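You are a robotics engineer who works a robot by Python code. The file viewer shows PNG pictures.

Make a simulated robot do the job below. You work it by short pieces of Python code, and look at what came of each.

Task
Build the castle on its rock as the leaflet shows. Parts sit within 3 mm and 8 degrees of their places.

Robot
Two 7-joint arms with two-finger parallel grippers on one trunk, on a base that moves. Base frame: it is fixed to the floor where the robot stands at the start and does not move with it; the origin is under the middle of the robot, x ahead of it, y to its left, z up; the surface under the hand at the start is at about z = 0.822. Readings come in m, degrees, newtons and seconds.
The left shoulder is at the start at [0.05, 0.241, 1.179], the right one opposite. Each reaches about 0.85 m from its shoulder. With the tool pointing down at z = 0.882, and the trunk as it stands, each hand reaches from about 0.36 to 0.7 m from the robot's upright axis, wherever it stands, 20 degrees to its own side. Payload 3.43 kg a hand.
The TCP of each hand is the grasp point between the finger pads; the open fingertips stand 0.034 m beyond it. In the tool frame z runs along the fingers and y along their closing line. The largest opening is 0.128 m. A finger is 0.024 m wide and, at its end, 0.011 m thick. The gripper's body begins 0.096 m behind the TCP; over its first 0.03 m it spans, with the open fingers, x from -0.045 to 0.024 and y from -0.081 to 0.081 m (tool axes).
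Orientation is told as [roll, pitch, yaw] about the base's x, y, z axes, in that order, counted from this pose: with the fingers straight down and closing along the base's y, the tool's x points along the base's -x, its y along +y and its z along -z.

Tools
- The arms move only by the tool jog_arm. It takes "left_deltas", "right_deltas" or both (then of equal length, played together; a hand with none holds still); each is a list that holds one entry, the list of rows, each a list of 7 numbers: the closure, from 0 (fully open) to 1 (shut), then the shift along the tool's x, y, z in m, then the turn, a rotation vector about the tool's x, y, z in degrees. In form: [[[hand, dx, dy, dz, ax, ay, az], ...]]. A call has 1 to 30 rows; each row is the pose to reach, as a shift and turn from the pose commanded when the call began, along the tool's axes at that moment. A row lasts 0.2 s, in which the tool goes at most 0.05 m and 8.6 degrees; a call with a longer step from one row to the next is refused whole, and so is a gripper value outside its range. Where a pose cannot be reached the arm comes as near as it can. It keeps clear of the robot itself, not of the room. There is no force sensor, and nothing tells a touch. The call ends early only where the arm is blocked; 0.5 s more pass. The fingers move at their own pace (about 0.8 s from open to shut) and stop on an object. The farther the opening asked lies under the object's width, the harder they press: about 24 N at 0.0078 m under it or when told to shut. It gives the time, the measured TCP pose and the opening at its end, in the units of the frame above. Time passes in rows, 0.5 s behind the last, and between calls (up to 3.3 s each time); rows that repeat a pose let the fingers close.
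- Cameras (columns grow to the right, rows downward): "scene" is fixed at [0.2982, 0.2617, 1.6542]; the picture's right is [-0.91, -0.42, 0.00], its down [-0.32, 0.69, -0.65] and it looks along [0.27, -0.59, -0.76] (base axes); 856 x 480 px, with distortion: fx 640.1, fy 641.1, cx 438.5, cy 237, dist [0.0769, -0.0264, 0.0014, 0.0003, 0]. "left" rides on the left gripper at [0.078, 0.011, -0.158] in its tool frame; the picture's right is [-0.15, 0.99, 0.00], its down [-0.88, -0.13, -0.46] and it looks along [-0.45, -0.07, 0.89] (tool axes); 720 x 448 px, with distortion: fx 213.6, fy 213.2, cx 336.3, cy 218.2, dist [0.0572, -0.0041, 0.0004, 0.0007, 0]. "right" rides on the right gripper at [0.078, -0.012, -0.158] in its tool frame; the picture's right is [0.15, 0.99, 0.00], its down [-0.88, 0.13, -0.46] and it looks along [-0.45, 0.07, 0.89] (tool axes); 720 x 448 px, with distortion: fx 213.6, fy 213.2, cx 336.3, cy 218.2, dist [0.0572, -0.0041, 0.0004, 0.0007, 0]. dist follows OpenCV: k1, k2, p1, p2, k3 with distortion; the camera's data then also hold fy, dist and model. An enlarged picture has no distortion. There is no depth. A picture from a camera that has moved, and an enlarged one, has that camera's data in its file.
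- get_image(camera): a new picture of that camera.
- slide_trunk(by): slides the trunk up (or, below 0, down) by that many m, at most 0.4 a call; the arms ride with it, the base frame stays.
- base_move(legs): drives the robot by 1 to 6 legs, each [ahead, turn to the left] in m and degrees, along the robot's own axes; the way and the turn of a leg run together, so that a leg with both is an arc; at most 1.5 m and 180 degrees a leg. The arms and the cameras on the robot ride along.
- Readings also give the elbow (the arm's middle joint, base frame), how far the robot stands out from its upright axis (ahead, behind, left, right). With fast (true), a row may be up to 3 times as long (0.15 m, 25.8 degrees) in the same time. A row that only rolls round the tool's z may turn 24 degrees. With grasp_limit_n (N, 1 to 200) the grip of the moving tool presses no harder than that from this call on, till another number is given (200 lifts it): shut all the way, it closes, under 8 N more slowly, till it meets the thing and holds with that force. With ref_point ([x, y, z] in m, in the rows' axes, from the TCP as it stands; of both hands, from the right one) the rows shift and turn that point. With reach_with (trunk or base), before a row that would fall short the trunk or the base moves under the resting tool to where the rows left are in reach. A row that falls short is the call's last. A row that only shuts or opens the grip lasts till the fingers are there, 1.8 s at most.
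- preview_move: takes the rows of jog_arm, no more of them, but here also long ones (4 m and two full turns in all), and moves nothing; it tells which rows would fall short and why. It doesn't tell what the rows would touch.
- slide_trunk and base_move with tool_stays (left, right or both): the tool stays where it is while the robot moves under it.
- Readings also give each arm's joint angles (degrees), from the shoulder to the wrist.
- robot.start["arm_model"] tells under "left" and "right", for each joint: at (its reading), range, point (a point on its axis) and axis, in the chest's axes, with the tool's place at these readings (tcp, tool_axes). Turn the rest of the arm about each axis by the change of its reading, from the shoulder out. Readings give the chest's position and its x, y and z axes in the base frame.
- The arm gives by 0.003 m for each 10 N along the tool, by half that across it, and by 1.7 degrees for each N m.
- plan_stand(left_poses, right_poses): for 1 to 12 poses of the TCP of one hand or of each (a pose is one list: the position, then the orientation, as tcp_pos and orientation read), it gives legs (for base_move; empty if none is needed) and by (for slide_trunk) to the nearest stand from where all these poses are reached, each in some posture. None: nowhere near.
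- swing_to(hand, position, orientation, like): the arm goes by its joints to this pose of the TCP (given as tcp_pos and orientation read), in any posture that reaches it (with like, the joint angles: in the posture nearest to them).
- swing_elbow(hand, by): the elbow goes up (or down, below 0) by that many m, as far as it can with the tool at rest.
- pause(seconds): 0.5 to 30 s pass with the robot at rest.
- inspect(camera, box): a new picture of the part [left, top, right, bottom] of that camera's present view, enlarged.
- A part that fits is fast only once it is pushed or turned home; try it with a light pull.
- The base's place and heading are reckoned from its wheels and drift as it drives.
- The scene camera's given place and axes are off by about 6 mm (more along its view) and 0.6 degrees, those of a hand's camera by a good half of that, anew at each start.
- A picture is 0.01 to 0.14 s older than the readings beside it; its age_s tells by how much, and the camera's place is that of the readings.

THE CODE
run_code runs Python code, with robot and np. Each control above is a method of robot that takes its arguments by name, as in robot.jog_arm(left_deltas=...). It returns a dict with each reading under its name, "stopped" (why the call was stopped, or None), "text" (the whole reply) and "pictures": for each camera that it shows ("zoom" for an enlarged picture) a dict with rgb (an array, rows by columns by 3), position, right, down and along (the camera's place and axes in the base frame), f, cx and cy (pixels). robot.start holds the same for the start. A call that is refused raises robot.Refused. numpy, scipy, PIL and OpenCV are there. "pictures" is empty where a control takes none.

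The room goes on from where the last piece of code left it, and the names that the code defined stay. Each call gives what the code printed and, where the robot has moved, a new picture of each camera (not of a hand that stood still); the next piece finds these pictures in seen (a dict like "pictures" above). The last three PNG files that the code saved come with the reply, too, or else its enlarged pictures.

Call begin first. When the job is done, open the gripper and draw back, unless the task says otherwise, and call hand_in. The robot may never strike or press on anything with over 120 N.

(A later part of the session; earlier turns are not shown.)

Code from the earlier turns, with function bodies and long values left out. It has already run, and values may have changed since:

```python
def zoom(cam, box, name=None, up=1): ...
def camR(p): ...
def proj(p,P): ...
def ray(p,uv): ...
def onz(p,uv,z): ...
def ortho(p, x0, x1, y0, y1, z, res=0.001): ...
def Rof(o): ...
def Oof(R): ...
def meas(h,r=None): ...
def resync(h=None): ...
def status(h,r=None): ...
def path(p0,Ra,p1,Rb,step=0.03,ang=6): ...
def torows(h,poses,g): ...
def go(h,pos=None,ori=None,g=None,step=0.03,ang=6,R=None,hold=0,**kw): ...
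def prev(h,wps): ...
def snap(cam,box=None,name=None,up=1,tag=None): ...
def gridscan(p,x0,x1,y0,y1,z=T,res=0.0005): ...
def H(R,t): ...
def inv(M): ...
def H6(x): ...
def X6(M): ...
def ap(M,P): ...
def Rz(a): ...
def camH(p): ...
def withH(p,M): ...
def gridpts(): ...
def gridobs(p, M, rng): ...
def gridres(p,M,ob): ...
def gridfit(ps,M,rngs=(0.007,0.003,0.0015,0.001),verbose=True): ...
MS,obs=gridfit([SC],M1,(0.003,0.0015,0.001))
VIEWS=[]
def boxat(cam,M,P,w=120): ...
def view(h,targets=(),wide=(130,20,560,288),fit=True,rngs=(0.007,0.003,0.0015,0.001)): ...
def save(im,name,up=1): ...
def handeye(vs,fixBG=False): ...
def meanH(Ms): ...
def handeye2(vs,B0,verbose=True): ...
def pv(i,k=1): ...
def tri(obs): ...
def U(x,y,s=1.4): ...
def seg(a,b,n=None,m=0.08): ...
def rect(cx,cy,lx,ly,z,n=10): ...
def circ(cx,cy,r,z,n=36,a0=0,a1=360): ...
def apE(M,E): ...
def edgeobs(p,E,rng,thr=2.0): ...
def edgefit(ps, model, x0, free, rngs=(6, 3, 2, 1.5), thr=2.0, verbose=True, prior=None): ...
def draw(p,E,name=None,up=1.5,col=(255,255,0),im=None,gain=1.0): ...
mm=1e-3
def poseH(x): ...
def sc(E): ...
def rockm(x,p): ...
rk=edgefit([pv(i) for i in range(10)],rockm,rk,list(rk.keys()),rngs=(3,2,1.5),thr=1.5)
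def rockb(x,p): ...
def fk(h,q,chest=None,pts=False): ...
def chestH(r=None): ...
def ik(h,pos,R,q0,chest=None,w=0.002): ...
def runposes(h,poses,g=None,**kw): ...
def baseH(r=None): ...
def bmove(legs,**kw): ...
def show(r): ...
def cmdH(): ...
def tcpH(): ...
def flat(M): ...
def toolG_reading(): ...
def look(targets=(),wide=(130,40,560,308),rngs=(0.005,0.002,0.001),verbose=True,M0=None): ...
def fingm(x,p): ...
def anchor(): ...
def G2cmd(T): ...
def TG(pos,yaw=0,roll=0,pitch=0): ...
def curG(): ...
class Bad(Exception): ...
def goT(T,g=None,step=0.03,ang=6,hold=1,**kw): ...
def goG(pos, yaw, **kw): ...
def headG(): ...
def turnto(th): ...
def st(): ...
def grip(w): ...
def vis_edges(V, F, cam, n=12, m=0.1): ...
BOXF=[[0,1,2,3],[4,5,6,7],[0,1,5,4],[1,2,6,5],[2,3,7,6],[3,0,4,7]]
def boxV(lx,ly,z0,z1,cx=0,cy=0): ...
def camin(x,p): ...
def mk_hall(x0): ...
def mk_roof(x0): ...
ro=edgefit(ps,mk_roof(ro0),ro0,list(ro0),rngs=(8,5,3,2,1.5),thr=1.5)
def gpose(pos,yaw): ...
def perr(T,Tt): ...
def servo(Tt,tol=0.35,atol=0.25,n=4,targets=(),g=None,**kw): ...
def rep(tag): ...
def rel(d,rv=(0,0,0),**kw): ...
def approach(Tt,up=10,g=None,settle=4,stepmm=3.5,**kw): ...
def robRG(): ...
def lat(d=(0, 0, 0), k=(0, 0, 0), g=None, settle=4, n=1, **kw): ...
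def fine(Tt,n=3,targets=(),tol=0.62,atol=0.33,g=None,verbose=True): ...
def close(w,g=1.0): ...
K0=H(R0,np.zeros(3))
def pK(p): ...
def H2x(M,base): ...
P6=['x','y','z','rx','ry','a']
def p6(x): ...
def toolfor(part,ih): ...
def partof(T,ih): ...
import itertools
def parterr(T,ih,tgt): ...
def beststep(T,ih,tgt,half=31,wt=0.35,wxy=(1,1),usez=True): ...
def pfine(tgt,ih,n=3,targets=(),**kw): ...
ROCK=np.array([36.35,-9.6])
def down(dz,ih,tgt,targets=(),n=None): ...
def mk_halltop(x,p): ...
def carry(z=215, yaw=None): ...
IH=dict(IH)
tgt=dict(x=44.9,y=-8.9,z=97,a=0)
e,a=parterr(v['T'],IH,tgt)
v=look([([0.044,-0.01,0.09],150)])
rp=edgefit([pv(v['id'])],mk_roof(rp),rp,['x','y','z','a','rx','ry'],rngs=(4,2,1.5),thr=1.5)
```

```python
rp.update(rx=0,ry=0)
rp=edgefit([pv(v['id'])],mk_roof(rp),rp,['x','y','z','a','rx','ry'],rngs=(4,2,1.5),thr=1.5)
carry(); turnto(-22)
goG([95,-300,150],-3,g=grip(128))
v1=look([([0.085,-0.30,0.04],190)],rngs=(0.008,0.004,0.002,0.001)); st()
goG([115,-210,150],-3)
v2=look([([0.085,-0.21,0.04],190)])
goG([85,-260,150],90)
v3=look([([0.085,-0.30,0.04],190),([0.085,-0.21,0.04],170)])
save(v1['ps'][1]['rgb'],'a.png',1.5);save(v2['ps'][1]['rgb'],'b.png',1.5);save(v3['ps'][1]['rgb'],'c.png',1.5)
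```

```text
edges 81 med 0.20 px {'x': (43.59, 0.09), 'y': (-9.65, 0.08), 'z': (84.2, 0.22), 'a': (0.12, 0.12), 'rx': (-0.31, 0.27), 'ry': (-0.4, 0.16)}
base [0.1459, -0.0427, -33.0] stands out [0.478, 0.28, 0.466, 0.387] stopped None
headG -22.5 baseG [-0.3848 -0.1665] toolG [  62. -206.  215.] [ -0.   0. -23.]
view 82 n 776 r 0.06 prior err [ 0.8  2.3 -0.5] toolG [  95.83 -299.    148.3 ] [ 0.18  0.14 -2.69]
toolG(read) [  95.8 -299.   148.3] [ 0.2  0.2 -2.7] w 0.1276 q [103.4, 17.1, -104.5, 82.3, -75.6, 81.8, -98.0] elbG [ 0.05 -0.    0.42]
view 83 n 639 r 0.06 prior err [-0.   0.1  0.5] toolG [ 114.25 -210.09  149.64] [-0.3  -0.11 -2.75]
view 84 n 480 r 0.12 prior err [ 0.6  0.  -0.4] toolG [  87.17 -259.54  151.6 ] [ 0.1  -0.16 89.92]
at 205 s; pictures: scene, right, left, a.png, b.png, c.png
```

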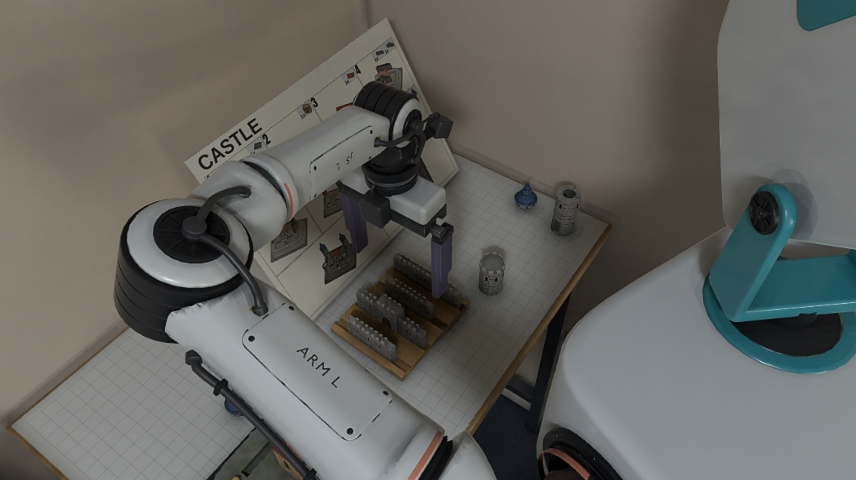

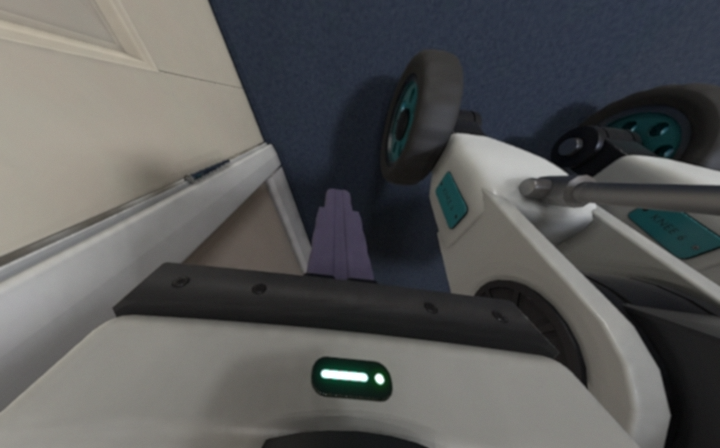

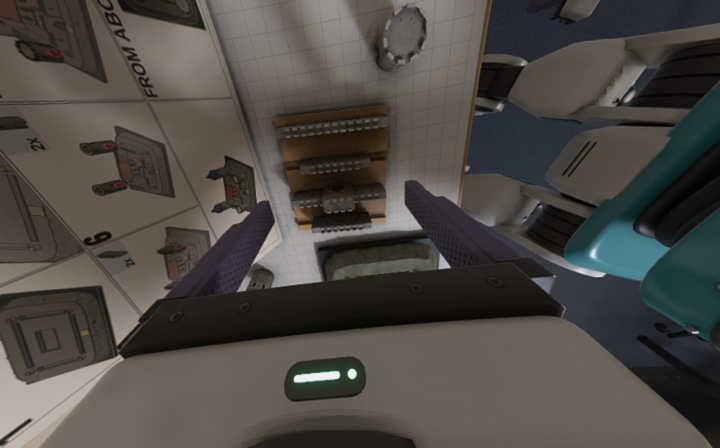

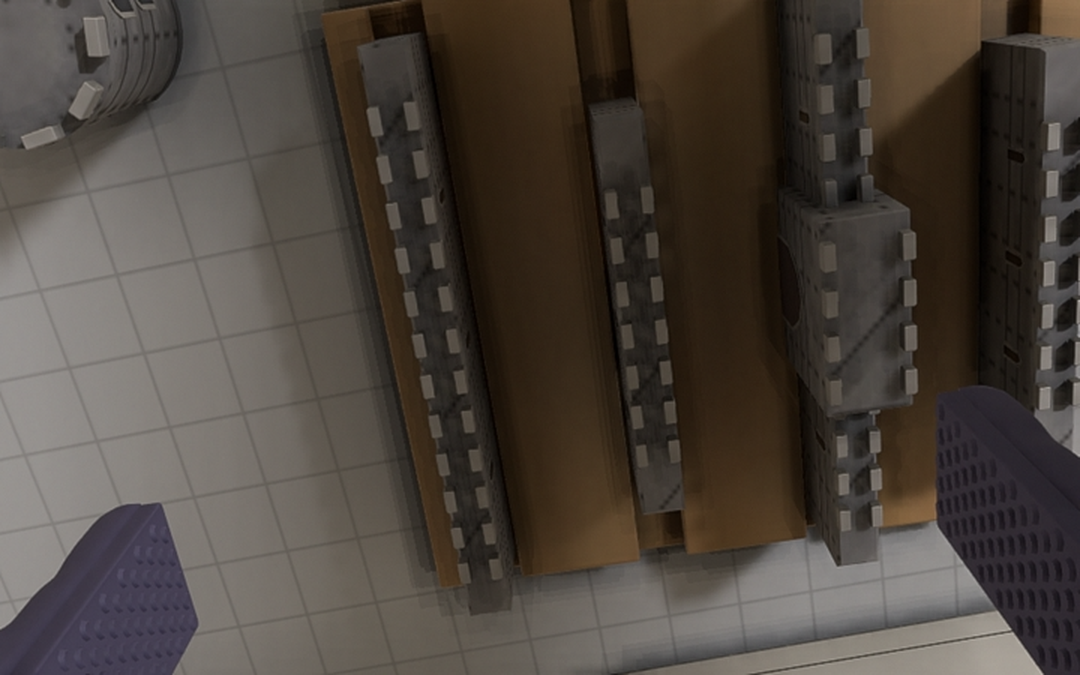

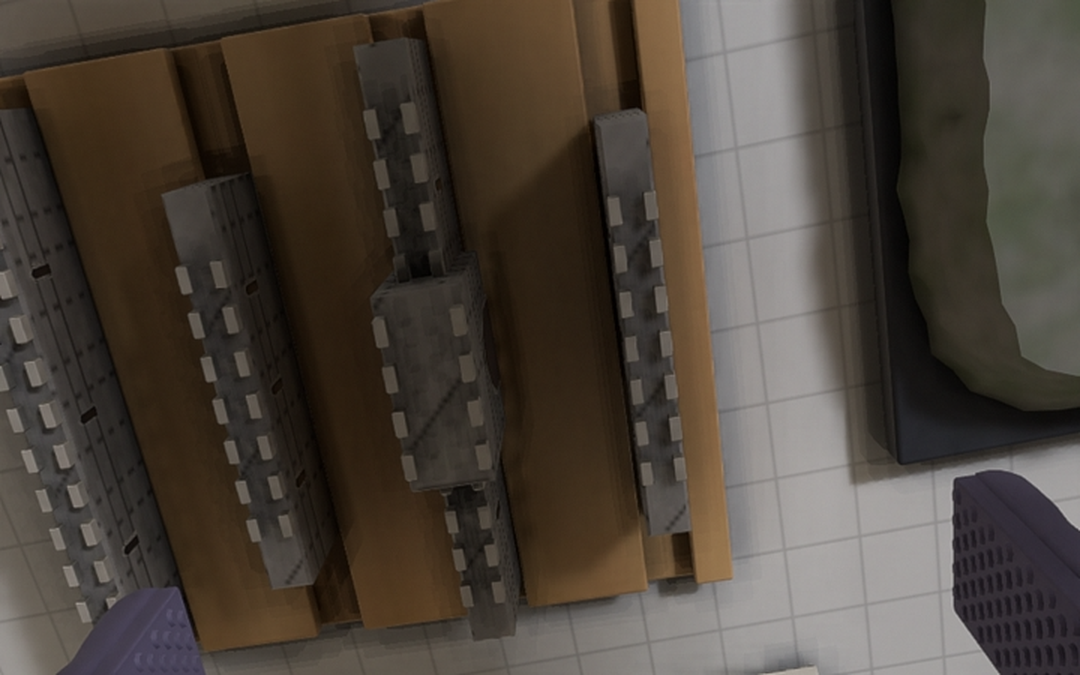

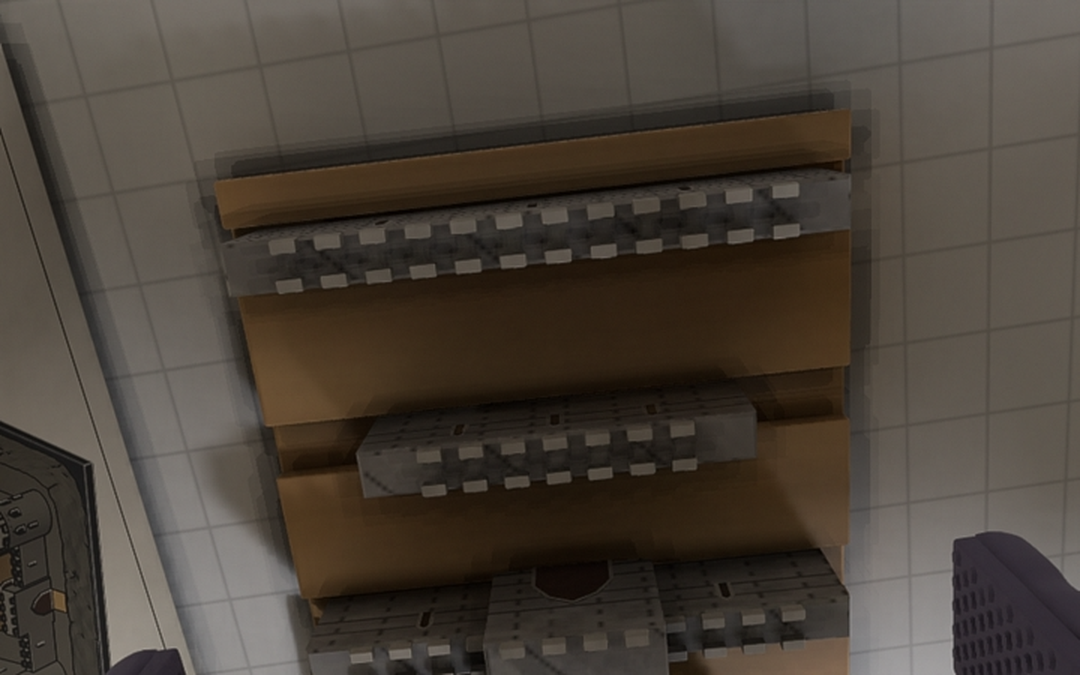

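```python
def wall_ends(x,ends=(-1,1)):
    L,Tn,Hh=x['L'],x['T'],x['H']; E=[]
    for s in ends:
        E+=[seg((s*L/2,-Tn/2,Hh),(s*L/2,Tn/2,Hh),10,0.15)]
        for t in(-1,1): E+=[seg((s*L/2,t*Tn/2,Hh),(s*(L/2-7),t*Tn/2,Hh),5,0.15)]
    return np.vstack(E)
def merl(xs,yo,z,ml,mt):
    E=[]
    for xc in xs:
        for t in(-1,1):
            y=t*(yo-mt/2); c=[(xc-ml/2,y-mt/2,z),(xc+ml/2,y-mt/2,z),(xc+ml/2,y+mt/2,z),(xc-ml/2,y+mt/2,z)]
            E+=[seg(c[0],c[1],2,0.3),seg(c[2],c[3],2,0.3),seg(c[1],c[2],1,0.5),seg(c[3],c[0],1,0.5)]
    return np.vstack(E)
def wall0(x,p): return apE(poseH(x),sc(wall_ends(x)))
WV={'L':[pv(82),pv(84,1),pv(17)],'A':[pv(82),pv(83),pv(84,1),pv(17),pv(18)],'G':[pv(83),pv(84,2),pv(17),pv(18),pv(82)],'B':[pv(83),pv(84,2),pv(17),pv(18)]}
W0={'L':dict(x=84.6,y=-319,a=-2.9,L=125.5),'A':dict(x=85.6,y=-275.8,a=-2.7,L=85.8),'G':dict(x=87,y=-231.9,a=-2.6,L=125.6),'B':dict(x=89.6,y=-187.7,a=-2.6,L=85.5)}
WM={}
for k in W0:
    x=dict(W0[k],z=5,H=40,T=9.3,rx=0,ry=0)
    WM[k]=edgefit(WV[k],wall0,x,['x','y','z','a','L','T'],rngs=(6,4,2,1.5),thr=1.0)
draw(pv(82),np.vstack([wall0(WM[k],None) for k in WM]),'a.png',gain=1.8)
p=pv(84,1)
for uv in [(283,246),(785,190),(289,286),(786,231),(429,456),(682,428)]:
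    print(onz(p,U(*uv,1.5),0.049)*1e3)
print(tri([(p,U(785,190,1.5)),(pv(82),U(376,121,1.5))]),tri([(p,U(786,231,1.5)),(pv(82),U(411,116,1.5))]),tri([(p,U(283,246,1.5)),(pv(82),U(465,572,1.5))]))
```

```text
edges 102 med 0.26 px {'x': (84.67, 0.08), 'y': (-320.06, 0.04), 'z': (2.27, 0.21), 'a': (-2.5, 0.03), 'L': (128.31, 0.17), 'T': (10.7, 0.07)}
edges 183 med 0.28 px {'x': (86.16, 0.04), 'y': (-276.01, 0.02), 'z': (4.72, 0.12), 'a': (-2.51, 0.04), 'L': (86.68, 0.1), 'T': (10.06, 0.05)}
edges 167 med 0.29 px {'x': (87.62, 0.03), 'y': (-232.29, 0.04), 'z': (7.06, 0.12), 'a': (-2.42, 0.03), 'L': (125.09, 0.08), 'T': (8.78, 0.07)}
edges 159 med 0.21 px {'x': (89.82, 0.04), 'y': (-187.91, 0.07), 'z': (5.64, 0.16), 'a': (-2.53, 0.05), 'L': (86.29, 0.07), 'T': (8.63, 0.08)}
[[ 133.3629 -325.753    49.    ]]
[[  34.4664 -321.3983   49.    ]]
[[ 134.0235 -318.3299   49.    ]]
[[  34.7432 -314.0081   49.    ]]
[[ 112.9214 -280.7523   49.    ]]
[[  58.9374 -278.7501   49.    ]]
(array([ 0.0346, -0.3213,  0.0492]), np.float64(0.0001330088183412146)) (array([ 0.035 , -0.3141,  0.0505]), np.float64(3.244840352508292e-05)) (array([ 0.1333, -0.3257,  0.0499]), np.float64(0.00019637527584414987))
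at 205 s; pictures: a.png
```

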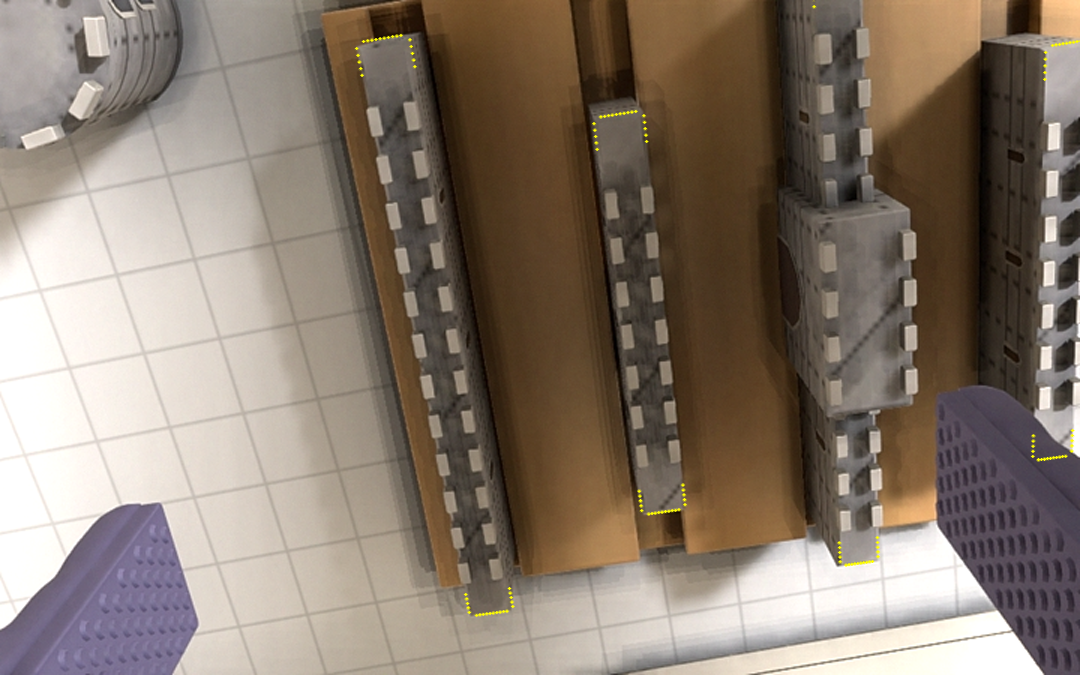

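```python
def wallE(x,kind,near=None):
    Hh=x['H']; z=Hh+x['mh']
    if kind=='L': E=merl((np.arange(12)-5.5)*x['pt'],x['yo'],z,x['ml'],x['mt'])
    elif kind in 'AB': E=merl((np.arange(7)-3)*x['pt'],x['yo'],z,x['ml'],x['mt'])
    else:
        xs=x['g0']+np.arange(3)*x['pt']
        E=np.vstack([merl(np.r_[xs,-xs],x['yo'],z,x['ml'],x['mt']),merl((np.arange(4)-1.5)*x['gp'],x['gy'],x['gz'],x['gl'],x['gt'])])
    return E
def mk_wall(kind,xmax=None,x0=None,ends=False):
    keep=None
    def full(x):
        E=wallE(x,kind)
        if ends: E=np.vstack([E]+[seg((s*x['L']/2,-4,x['H']),(s*x['L']/2,4,x['H']),8) for s in(-1,1)])
        return E
    if xmax is not None: keep=full(x0)[:,0]<xmax
    def f(x,p):
        E=full(x)
        if keep is not None: E=E[keep]
        return apE(poseH(x),sc(E))
    return f
sh=dict(H=40,mh=4,pt=9,yo=4.9,ml=5,mt=2.4,z=6,rx=0,ry=0,T=10)
WM['L']=edgefit(WV['L'],mk_wall('L'),dict(sh,x=84.2,y=-319.9,a=-2.5,L=126),['x','y','z','a','pt','yo','ml','mt'],rngs=(4,2,1.5),thr=1.5)
WM['A']=edgefit(WV['A'],mk_wall('A'),dict(sh,x=86.1,y=-276,a=-2.5,L=86),['x','y','z','a','pt','yo','ml','mt'],rngs=(4,2,1.5),thr=1.5)
WM['B']=edgefit(WV['B'],mk_wall('B'),dict(sh,x=89.9,y=-188,a=-2.5,L=86),['x','y','z','a','pt','yo','ml','mt'],rngs=(4,2,1.5),thr=1.5)
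p=pv(83)
for uv in [(372,124),(381,173),(391,222),(452,519),(460,558),(467,596)]: print(onz(p,U(*uv,1.5),0.050)*1e3)
for a,b in [((379,331),(828,257)),((409,467),(835,392)),((459,320),(909,245)),((483,457),(911,381))]: print(tri([(p,U(*a,1.5)),(pv(82),U(*b,1.5))]))
draw(pv(82),np.vstack([mk_wall(k,ends=True)(WM[k],None) for k in 'LAB']),'a.png',gain=1.8)
```

```text
edges 429 med 0.12 px {'x': (84.24, 0.02), 'y': (-319.93, 0.01), 'z': (6.08, 0.07), 'a': (-2.5, 0.02), 'pt': (9.0, 0.01), 'yo': (4.85, 0.02), 'ml': (5.14, 0.04), 'mt': (2.41, 0.02)}
edges 420 med 0.13 px {'x': (86.18, 0.02), 'y': (-276.0, 0.01), 'z': (5.98, 0.05), 'a': (-2.49, 0.04), 'pt': (9.0, 0.01), 'yo': (4.81, 0.02), 'ml': (5.17, 0.04), 'mt': (2.36, 0.02)}
edges 335 med 0.15 px {'x': (89.97, 0.03), 'y': (-188.04, 0.02), 'z': (5.85, 0.07), 'a': (-2.5, 0.05), 'pt': (9.0, 0.01), 'yo': (4.76, 0.03), 'ml': (5.11, 0.05), 'mt': (2.33, 0.03)}
[[  38.5802 -233.4096   50.    ]]
[[  47.3214 -233.9564   50.    ]]
[[  56.3995 -234.3271   50.    ]]
[[ 118.8521 -236.7924   50.    ]]
[[ 128.1417 -237.1614   50.    ]]
[[ 137.4385 -237.7101   50.    ]]
(array([ 0.074 , -0.2393,  0.0657]), np.float64(9.044436463849616e-05))
(array([ 0.1013, -0.2403,  0.0656]), np.float64(8.101392762898703e-06))
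(array([ 0.0749, -0.2236,  0.0652]), np.float64(4.516375761774592e-07))
(array([ 0.102 , -0.225 ,  0.0657]), np.float64(8.295736017078526e-05))
at 205 s; pictures: a.png
```

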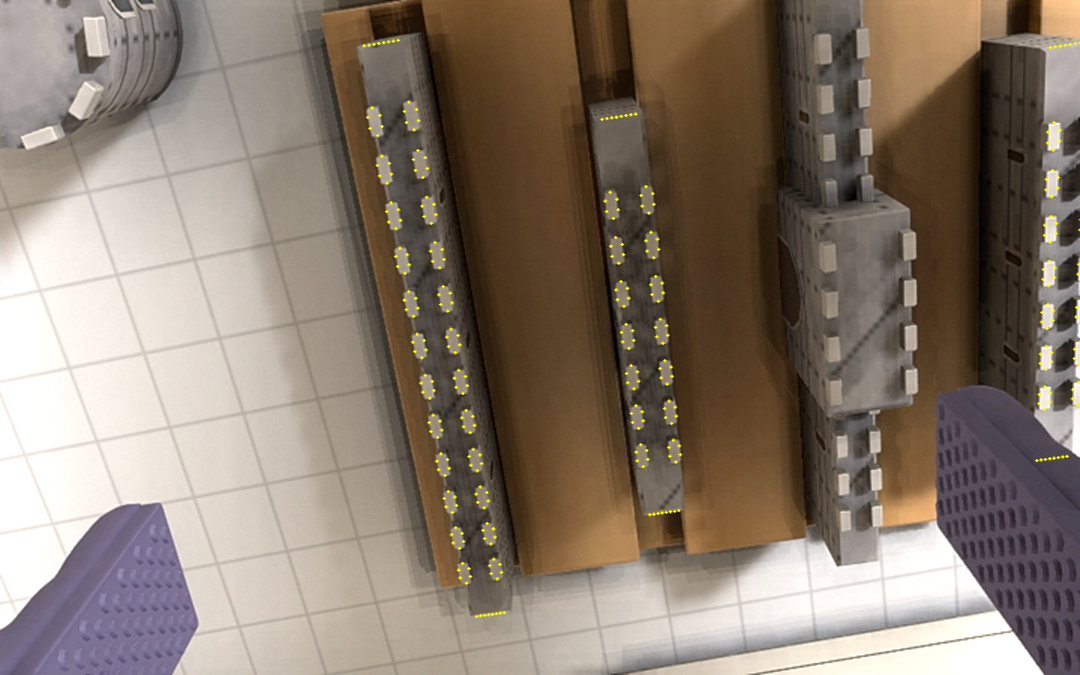

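```python
WM['G']=edgefit(WV['G'],mk_wall('G'),dict(sh,x=88.05,y=-232,a=-2.5,L=126,ml=5.15,g0=31.5,gp=9,gy=8.9,gz=60,gl=5.15,gt=2.4),['x','y','z','a','g0','gy','gz','gp','yo'],rngs=(4,2,1.5),thr=1.5)
def pickwall(k,zt,wd,yaw=None,op=12):
    w=WM[k]; yaw=w['a'] if yaw is None else yaw
    goG([w['x'],w['y'],140],yaw,g=grip(wd+op))
    v=look([([w['x']*mm-0.02,w['y']*mm,0.046],170)],rngs=(0.008,0.004,0.002,0.001))
    w2=edgefit([pv(v['id'])],mk_wall(k,-15,w),w,['x','y'],rngs=(4,2,1.5),thr=1.5)
    assert abs(w2['x']-w['x'])<1 and abs(w2['y']-w['y'])<1
    goT(gpose([w['x'],w['y'],zt+45],yaw),step=0.012,hold=3); v=look()
    Tt=gpose([w['x'],w['y'],zt],yaw); goT(Tt,step=0.008,hold=4)
    v=fine(Tt,n=2)
    close(wd)
    v=look([([w['x']*mm-0.04,w['y']*mm,0.046],130)])
    w2=edgefit([pv(v['id'])],mk_wall(k,-15,w),w,['x','y','a'],rngs=(5,3,1.5),thr=1.5)
    ih0=H2x(K0@inv(v['T'])@poseH(w2),w); print('in hand',p6(ih0))
    lat((0,0,12),n=6); lat((0,0,40),n=5)
    v=look([(v['ps'][1]['box'])])
    pk_=pK(v['ps'][1])
    ih=edgefit([pk_],mk_wall(k,-15,w),ih0,['x','y','z','a'],rngs=(4,2,1.5),thr=1.5)
    edgefit([pk_],mk_wall(k,-15,w),ih,P6,rngs=(2,1.5),thr=1.5)
    draw(pk_,mk_wall(k,-15,w,ends=True)(ih,None),'a.png',gain=1.8)
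    return ih0,ih,v
ih0,ih,v=pickwall('L',60,10)
```

```text
edges 598 med 0.19 px {'x': (88.01, 0.02), 'y': (-232.02, 0.01), 'z': (6.08, 0.06), 'a': (-2.48, 0.02), 'g0': (31.47, 0.03), 'gy': (8.82, 0.02), 'gz': (59.98, 0.07), 'gp': (9.02, 0.03), 'yo': (4.82, 0.01)}
view 85 n 790 r 0.05 prior err [ 0.2 -0.5  0.3] toolG [  82.92 -319.48  141.27] [-0.18  0.27 -2.73]
edges 50 med 0.08 px {'x': (84.31, 0.03), 'y': (-319.94, 0.03)}
view 86 n 581 r 0.04 prior err [-0.1 -0.5  0.6] toolG [  84.09 -321.59  104.1 ] [ 0.2  -0.06 -2.68]
 fine 87 errG [-0.15  0.44 -0.94] [ 0.16 -0.09  0.31]
 fine 88 errG [0.43 0.87 0.62] [ 0.15 -0.1   0.33]
 fine 89 errG [ 0.08 -0.59  0.55] [ 0.16 -0.09  0.31]
width 0.0094
view 90 n 499 r 0.06 prior err [ 0.5 -0.1  0.4] toolG [  84.24 -321.17   60.58] [ 0.16 -0.08 -2.21]
edges 23 med 0.22 px {'x': (84.13, 0.03), 'y': (-319.49, 0.12), 'a': (-2.28, 0.17)}
in hand [ -0.25   1.52 -54.5   -0.16   0.08  -0.07]
view 91 n 679 r 0.05 prior err [-0.1 -0.6 -1.7] toolG [  83.92 -320.    113.43] [ 0.17 -0.08 -2.21]
edges 22 med 0.11 px {'x': (-0.3, 0.16), 'y': (1.65, 0.09), 'z': (-54.6, 0.57), 'a': (0.06, 0.14)}
edges 24 med 0.12 px {'x': (-5.59, 1.7), 'y': (-2.1, 1.16), 'z': (-52.33, 0.68), 'rx': (-5.13, 1.49), 'ry': (5.24, 1.65), 'a': (-0.09, 0.16)}
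at 222 s; pictures: scene, left, a.png
```

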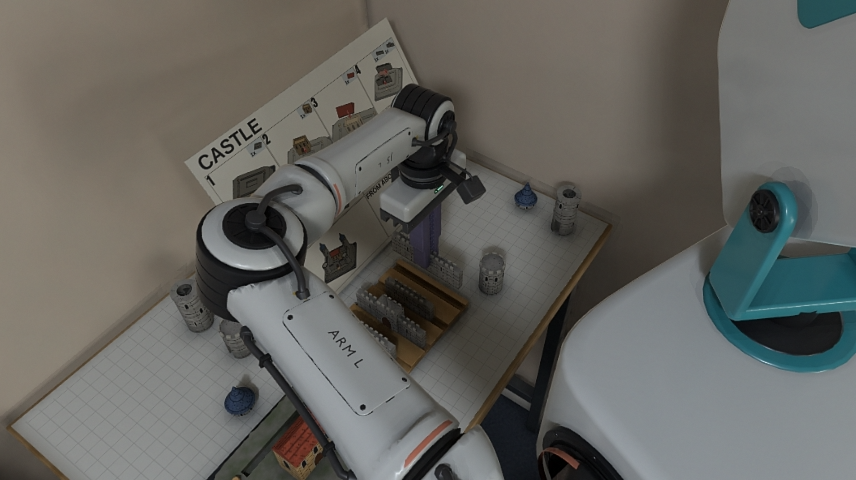

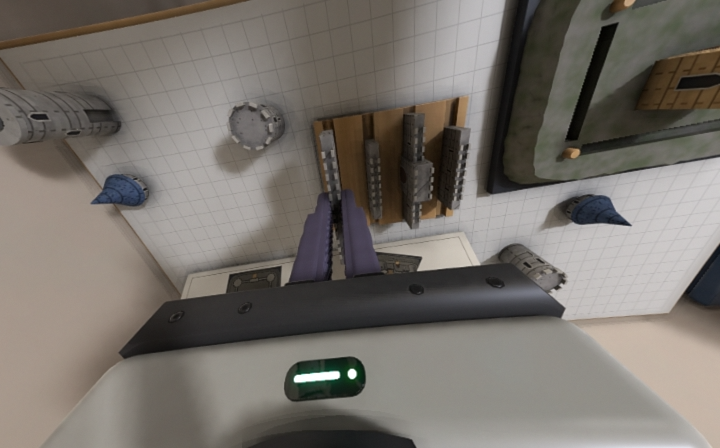

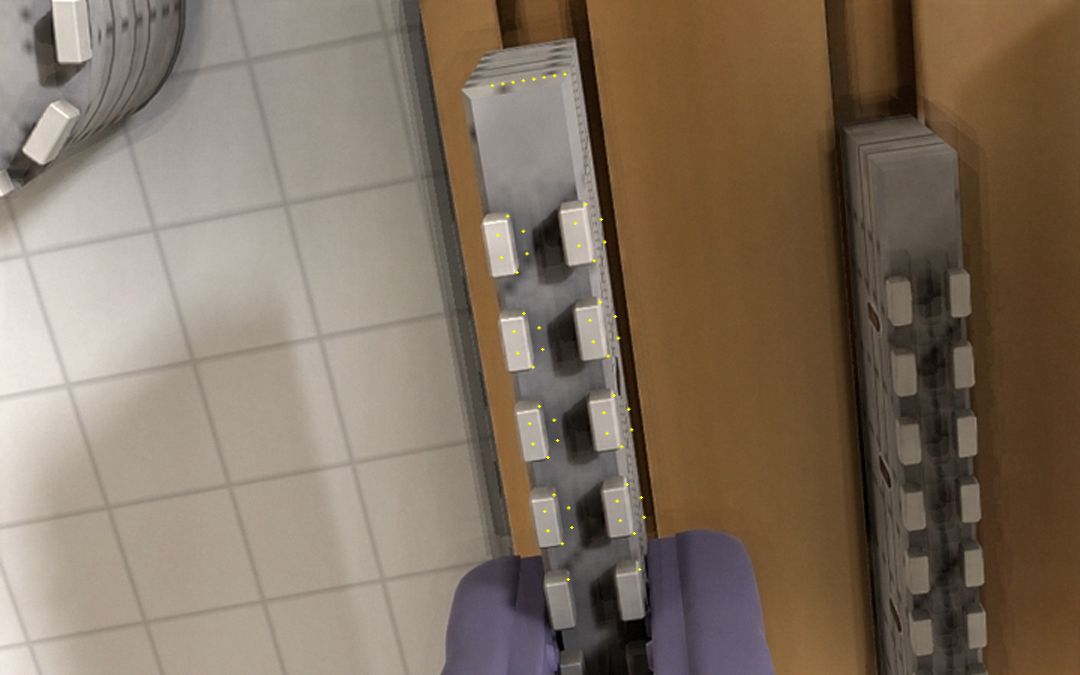

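```python
def edgescore(p,E,rng=1.2,thr=1.5):
    uo,n,ok=edgeobs(p,E,rng,thr); return ok.mean()
def gridsearch(p,model,x0,ranges,thr=1.5):
    best=(-1,None)
    for vals in itertools.product(*ranges.values()):
        x=dict(x0); 
        for k,vv in zip(ranges,vals): x[k]=x0[k]+vv
        s=edgescore(p,model(x,p),2,thr)
        if s>best[0]: best=(s,x)
    return best[1]
def wallinhand(k,v,x0,show='a.png'):
    pk_=pK(v['ps'][1]); md=mk_wall(k,-15,WM[k])
    x=gridsearch(pk_,md,dict(x0,y=0.45),dict(x=np.arange(-0.6,0.61,0.3),y=np.arange(-0.6,0.61,0.3)),thr=2.5)
    x=edgefit([pk_],md,x,['x','y','a'],rngs=(3,2,1.5),thr=1.5)
    edgefit([pk_],md,x,['x','y','z','a'],rngs=(2,1.5),thr=1.5)
    if show: draw(pk_,mk_wall(k,-15,WM[k],ends=True)(x,None),show,gain=1.8)
    return x
wallinhand('L',VIEWS[90],ih0,None)
IH=wallinhand('L',v,ih0)
z=withH(snap('scene',boxat('scene',MS,[0.084,-0.32,0.08],143)),MS)
Pw=partof(v['T'],IH); V=boxV(126,10,0,40)
draw(z,apE(poseH(Pw),sc(np.vstack([seg(V[a],V[b],12) for a,b in vis_edges(V,BOXF,camin(Pw,z))]))),'b.png',gain=1.6)
```

```text
edges 50 med 0.36 px {'x': (-0.15, 0.03), 'y': (0.25, 0.12), 'a': (-0.08, 0.17)}
edges 50 med 0.32 px {'x': (-0.07, 0.09), 'y': (0.21, 0.12), 'z': (-54.81, 0.32), 'a': (-0.08, 0.18)}
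edges 50 med 0.42 px {'x': (-0.16, 0.05), 'y': (0.39, 0.14), 'a': (0.05, 0.22)}
edges 50 med 0.51 px {'x': (-0.02, 0.1), 'y': (0.31, 0.13), 'z': (-54.94, 0.39), 'a': (-0.07, 0.19)}
at 222 s; pictures: a.png, b.png
```

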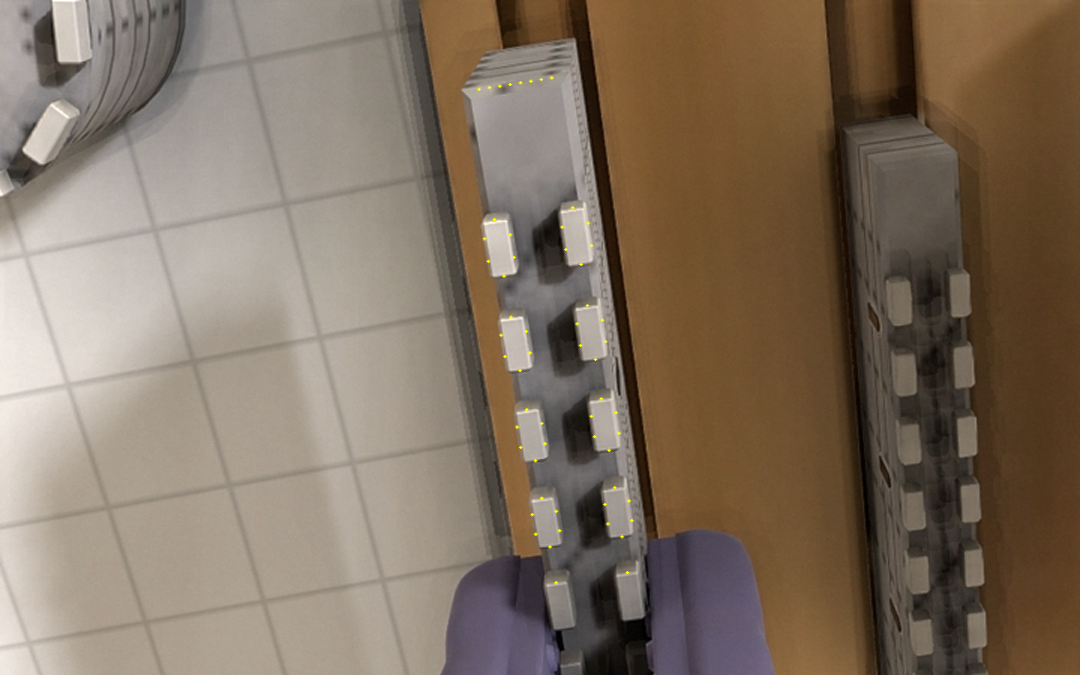

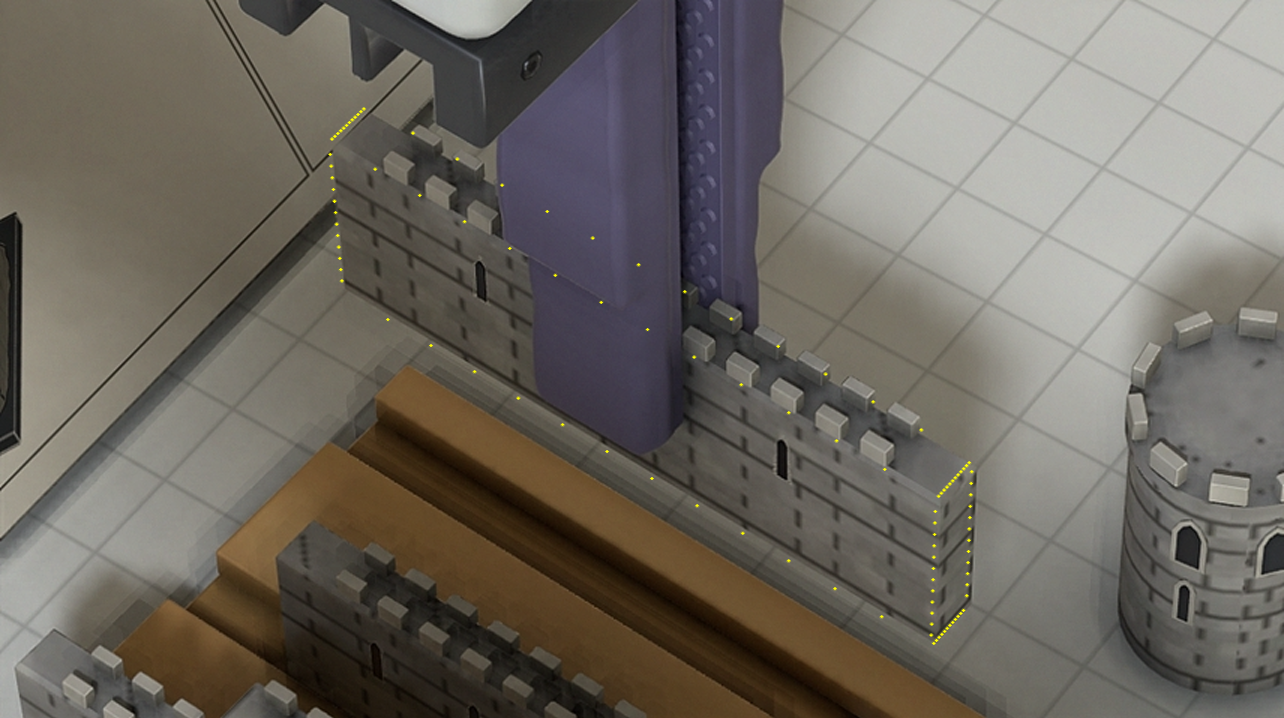

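```python
def wallsil(x,p):
    L=x['L'];h0=x['hb']
    E=np.vstack([wallE(x,'L')[np.abs(wallE(Pw,'L')[:,0])>25],seg((-L/2,5,h0),(-20,5,h0),14),seg((20,5,h0),(L/2,5,h0),14),seg((-L/2,-5,h0),(-L/2,5,h0),6),seg((L/2,5,5),(L/2,5,38),10),seg((-L/2,-5,5),(-L/2,-5,38),10),seg((L/2,-5,40),(L/2,5,40),6)])
    return apE(poseH(x),sc(E))
x=edgefit([z],wallsil,dict(Pw,hb=2.0),['x','y','hb','L'],rngs=(5,3,2,1.5),thr=1.2)
draw(z,wallsil(x,z),'b.png',gain=1.6)
IH.update(y=0.33,a=-0.03,x=-0.15)
lat((0,0,90),n=5)
carry(200); turnto(4)
goG([91.35,-9.6,200],90,step=0.02)
v=look([([0.08,-0.05,0.05],190)],rngs=(0.008,0.004,0.002,0.001)); st()
r2=edgefit([pv(v['id'])],rockm,rk,['x','y','a'],rngs=(4,2,1.5),thr=2)
```

```text
edges 124 med 0.15 px {'x': (82.83, 0.03), 'y': (-319.14, 0.03), 'hb': (3.47, 0.07), 'L': (126.23, 0.09)}
base [0.1449, -0.0435, -6.6] stands out [0.477, 0.28, 0.463, 0.387] stopped None
headG 4.3 baseG [-0.3854 -0.1687] toolG [ 33.  -7. 200.] [0. 0. 4.]
view 92 n 736 r 0.06 prior err [ 0.4 -0.6  1.5] toolG [ 94.92 -10.19 200.83] [ 0.16  0.02 89.93]
toolG(read) [ 94.9 -10.2 200.8] [ 0.2  0.  89.9] w 0.0094 q [112.2, 27.1, -107.5, 88.6, -69.9, 83.8, -36.6] elbG [-0.1   0.22  0.47]
edges 127 med 0.13 px {'x': (36.36, 0.04), 'y': (-9.81, 0.03), 'a': (0.03, 0.03)}
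at 231 s; pictures: scene, right, left, b.png
```

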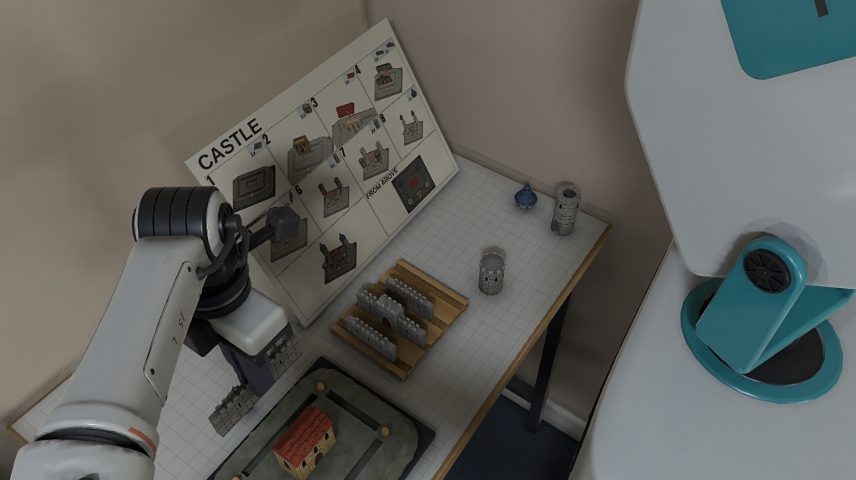

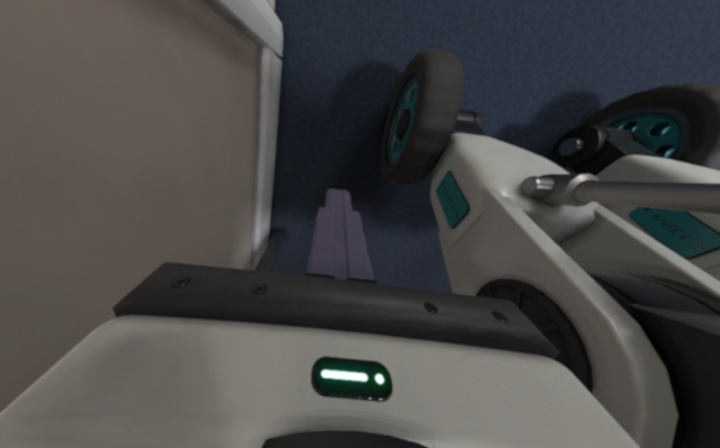

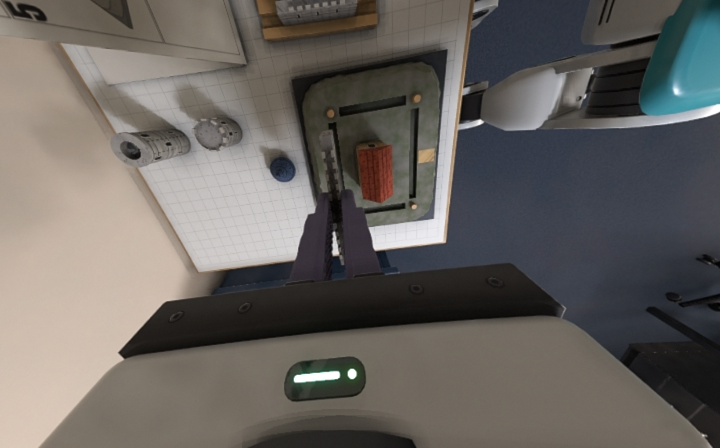

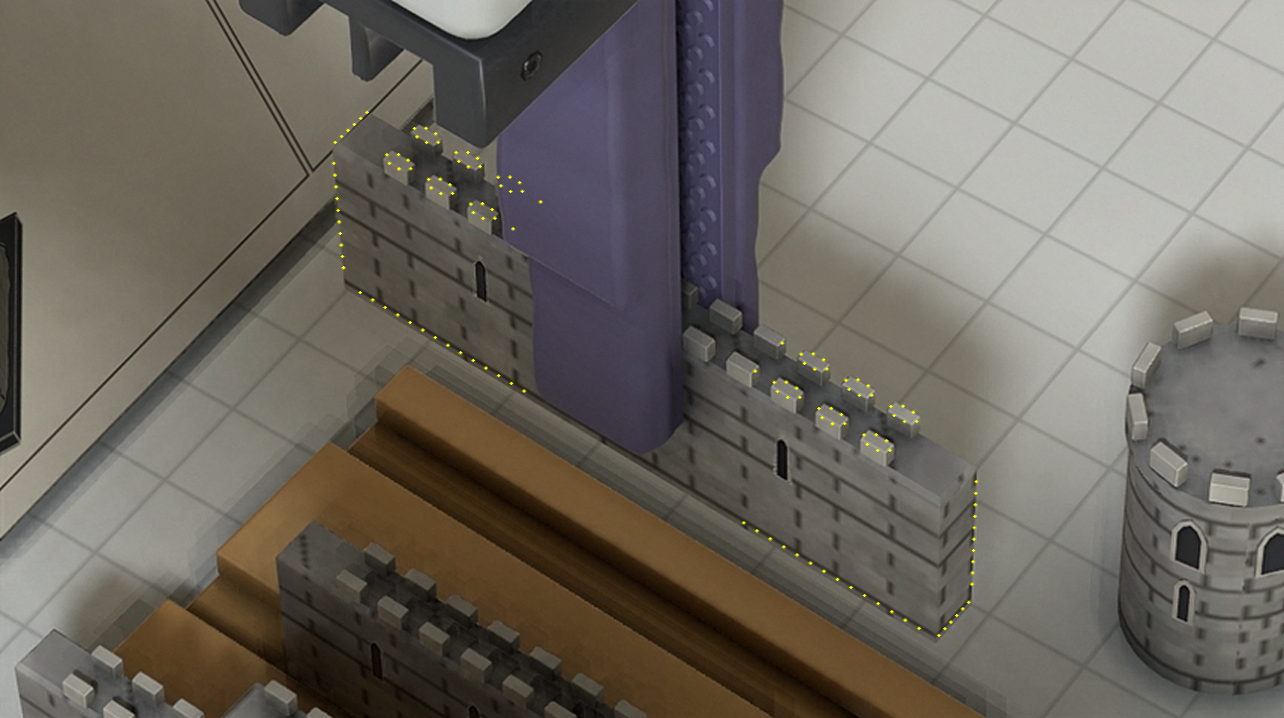

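```python
def beststep(T,ih,tgt,half=31,wt=0.35,wxy=(1,1),usez=True,pen=0.2):
    e,a=parterr(T,ih,tgt); Rr=robRG(); r=((T@K0@poseH(ih))[:3,3]-T[:3,3])/mm
    best=None; k0=-np.round(Rr.T@a*2)
    for kk in itertools.product((-1,0,1),repeat=3):
        k=k0+kk; w=Rr@k*0.5; e1=e+np.cross(np.radians(w),r); a1=a+w
        d0=-np.round(Rr.T@e1)
        for dd in itertools.product((-1,0,1),repeat=2):
            d=d0+np.array([dd[0],dd[1],0]); 
            if not usez or abs(e1[2])<0.9: d[2]=0
            e2=e1+Rr@d
            c=(wxy[0]*e2[0])**2+(wxy[1]*e2[1])**2+wt**2*(a1[0]**2+a1[1]**2)+(np.radians(a1[2])*half)**2+0.08*np.any(d[:2]!=0)+pen*np.any(k[:2]!=0)+0.02*(k[2]!=0)
            if best is None or c<best[0]: best=(c,d,k,e2,a1)
    return best[1:]
tgt=dict(x=ROCK[0]+55,y=ROCK[1],z=90,a=90)
goT(toolfor(tgt,IH),step=0.015,hold=3); v=look()
tgt['z']=48
goT(toolfor(tgt,IH),step=0.008,hold=3); v=look()
tgt['z']=41
goT(toolfor(tgt,IH),step=0.004,hold=4)
NE=[([0.0913,-0.055,0.06],130)]
v=pfine(tgt,IH,n=4,half=63,targets=NE)
wallinhand('L',v,IH,None)
V=boxV(126,10,2,40); Pw=partof(v['T'],IH)
im=draw(pv(v['id']),rockm(rk,None),gain=1.6)
draw(pv(v['id']),apE(poseH(Pw),sc(np.vstack([seg(V[a],V[b],12) for a,b in vis_edges(V,BOXF,camin(Pw,pv(v['id'])))]))),'a.png',im=im,col=(255,0,0))
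z=snap('scene',boxat('scene',MS,[0.09,-0.01,0.05],143),'b.png',1.2)
```

```text
view 93 n 619 r 0.04 prior err [ 1.1 -0.5 -1.7] toolG [ 90.69 -10.21 144.27] [ 0.1   0.09 89.7 ]
view 94 n 529 r 0.03 prior err [-0.2 -0.7 -0.7] toolG [ 89.9  -10.16 102.34] [-0.11 -0.14 90.15]
 view 95 part err [ 0.81 -0.12 -0.73] [ 0.08 -0.25  0.11] step [-1.  0.  0.] [0. 0. 0.] -> [-0.18 -0.2  -0.73] [ 0.08 -0.25  0.11]
 view 96 part err [ 0.09 -0.65 -0.9 ] [ 0.08 -0.27  0.12] step [0. 1. 0.] [0. 0. 0.] -> [ 0.01  0.35 -0.9 ] [ 0.08 -0.27  0.12]
 view 97 part err [-1.04  0.99 -0.11] [ 0.08 -0.25  0.13] step [ 1. -1.  0.] [0. 0. 0.] -> [ 0.02  0.07 -0.11] [ 0.08 -0.25  0.13]
 view 98 part err [ 0.44  0.03 -0.46] [ 0.09 -0.25  0.11] step [0. 0. 0.] [0. 0. 0.] -> [ 0.44  0.03 -0.46] [ 0.09 -0.25  0.11]
edges 48 med 0.33 px {'x': (-0.15, 0.03), 'y': (0.13, 0.1), 'a': (-0.06, 0.14)}
edges 47 med 0.21 px {'x': (0.11, 0.12), 'y': (0.12, 0.07), 'z': (-55.51, 0.46), 'a': (0.05, 0.11)}
at 239 s; pictures: scene, left, a.png, b.png
```

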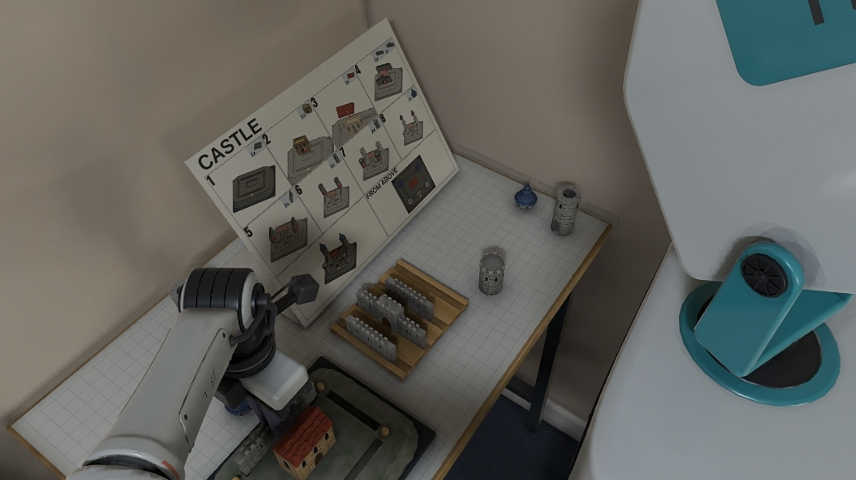

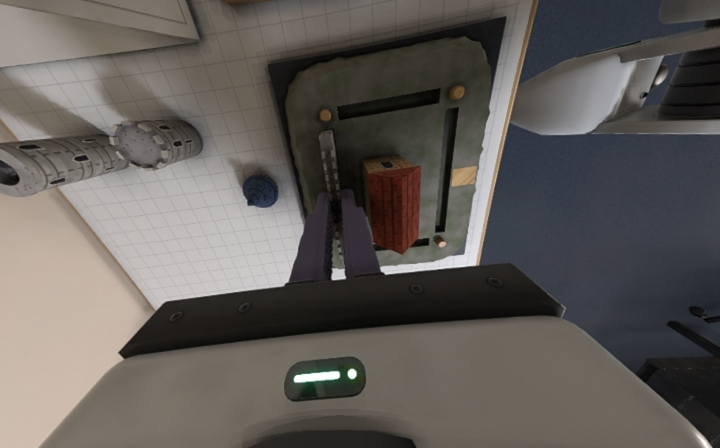

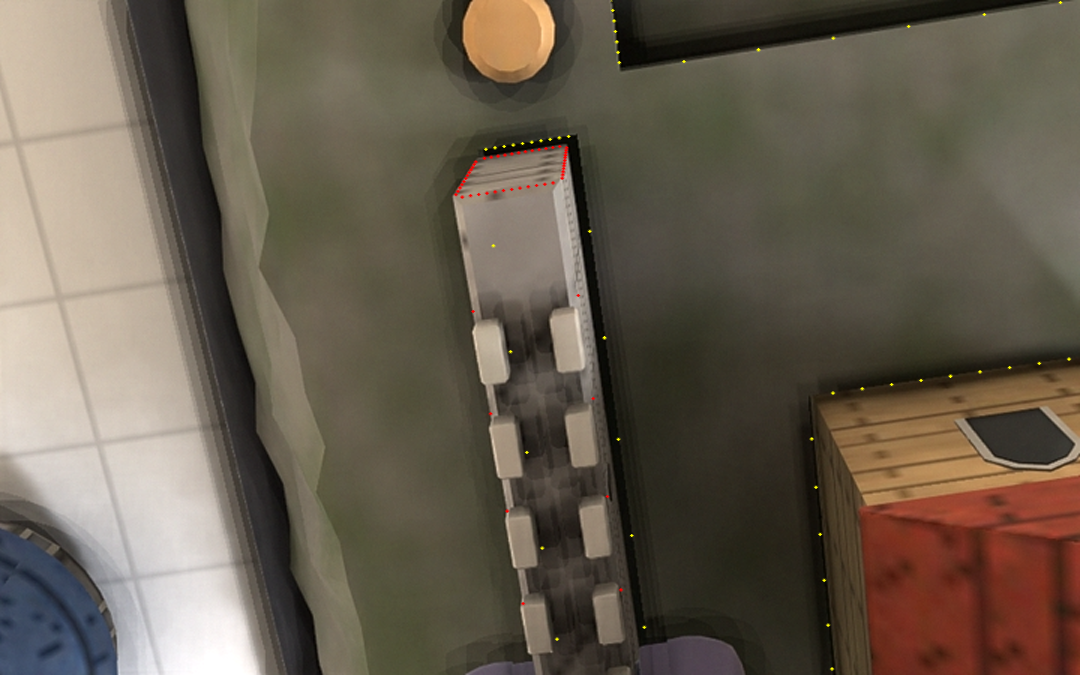

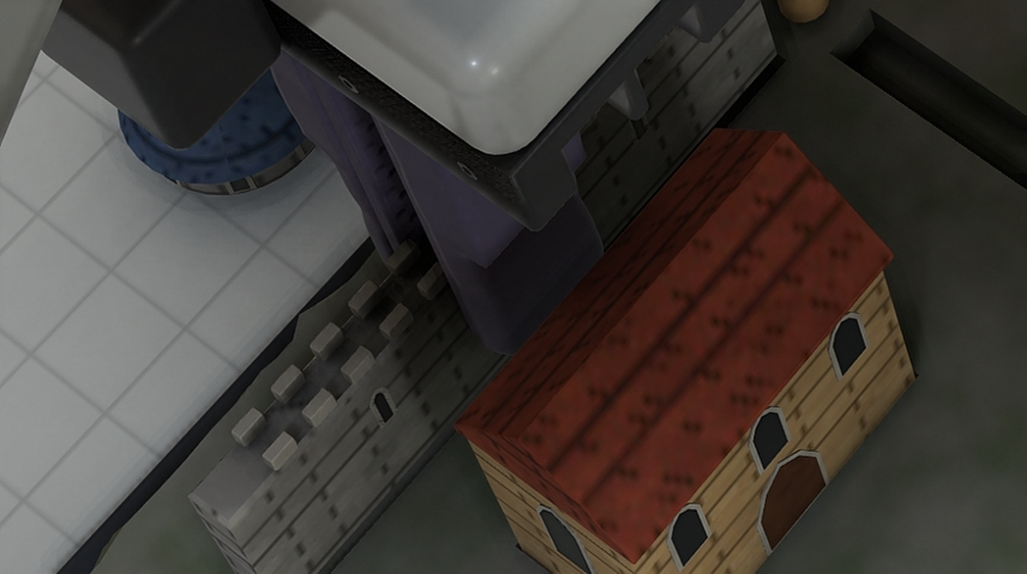

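```python
tgt['z']=30
v=down(3,IH,tgt)
v=down(3,IH,tgt,NE)
wallinhand('L',v,IH,'a.png')
```

```text
view 99 moved 2.28 of 3 part err [0.54 0.29 8.26] [-0.07 -0.18 -0.01] w 0.0094
 view 100 moved 3.21 of 3 part err [0.62 0.55 5.04] [-0.   -0.07 -0.03] w 0.0094
edges 47 med 0.31 px {'x': (-0.16, 0.02), 'y': (0.14, 0.09), 'a': (-0.1, 0.14)}
edges 47 med 0.21 px {'x': (0.04, 0.1), 'y': (0.12, 0.08), 'z': (-55.25, 0.39), 'a': (-0.03, 0.12)}
at 242 s; pictures: scene, left, a.png
```

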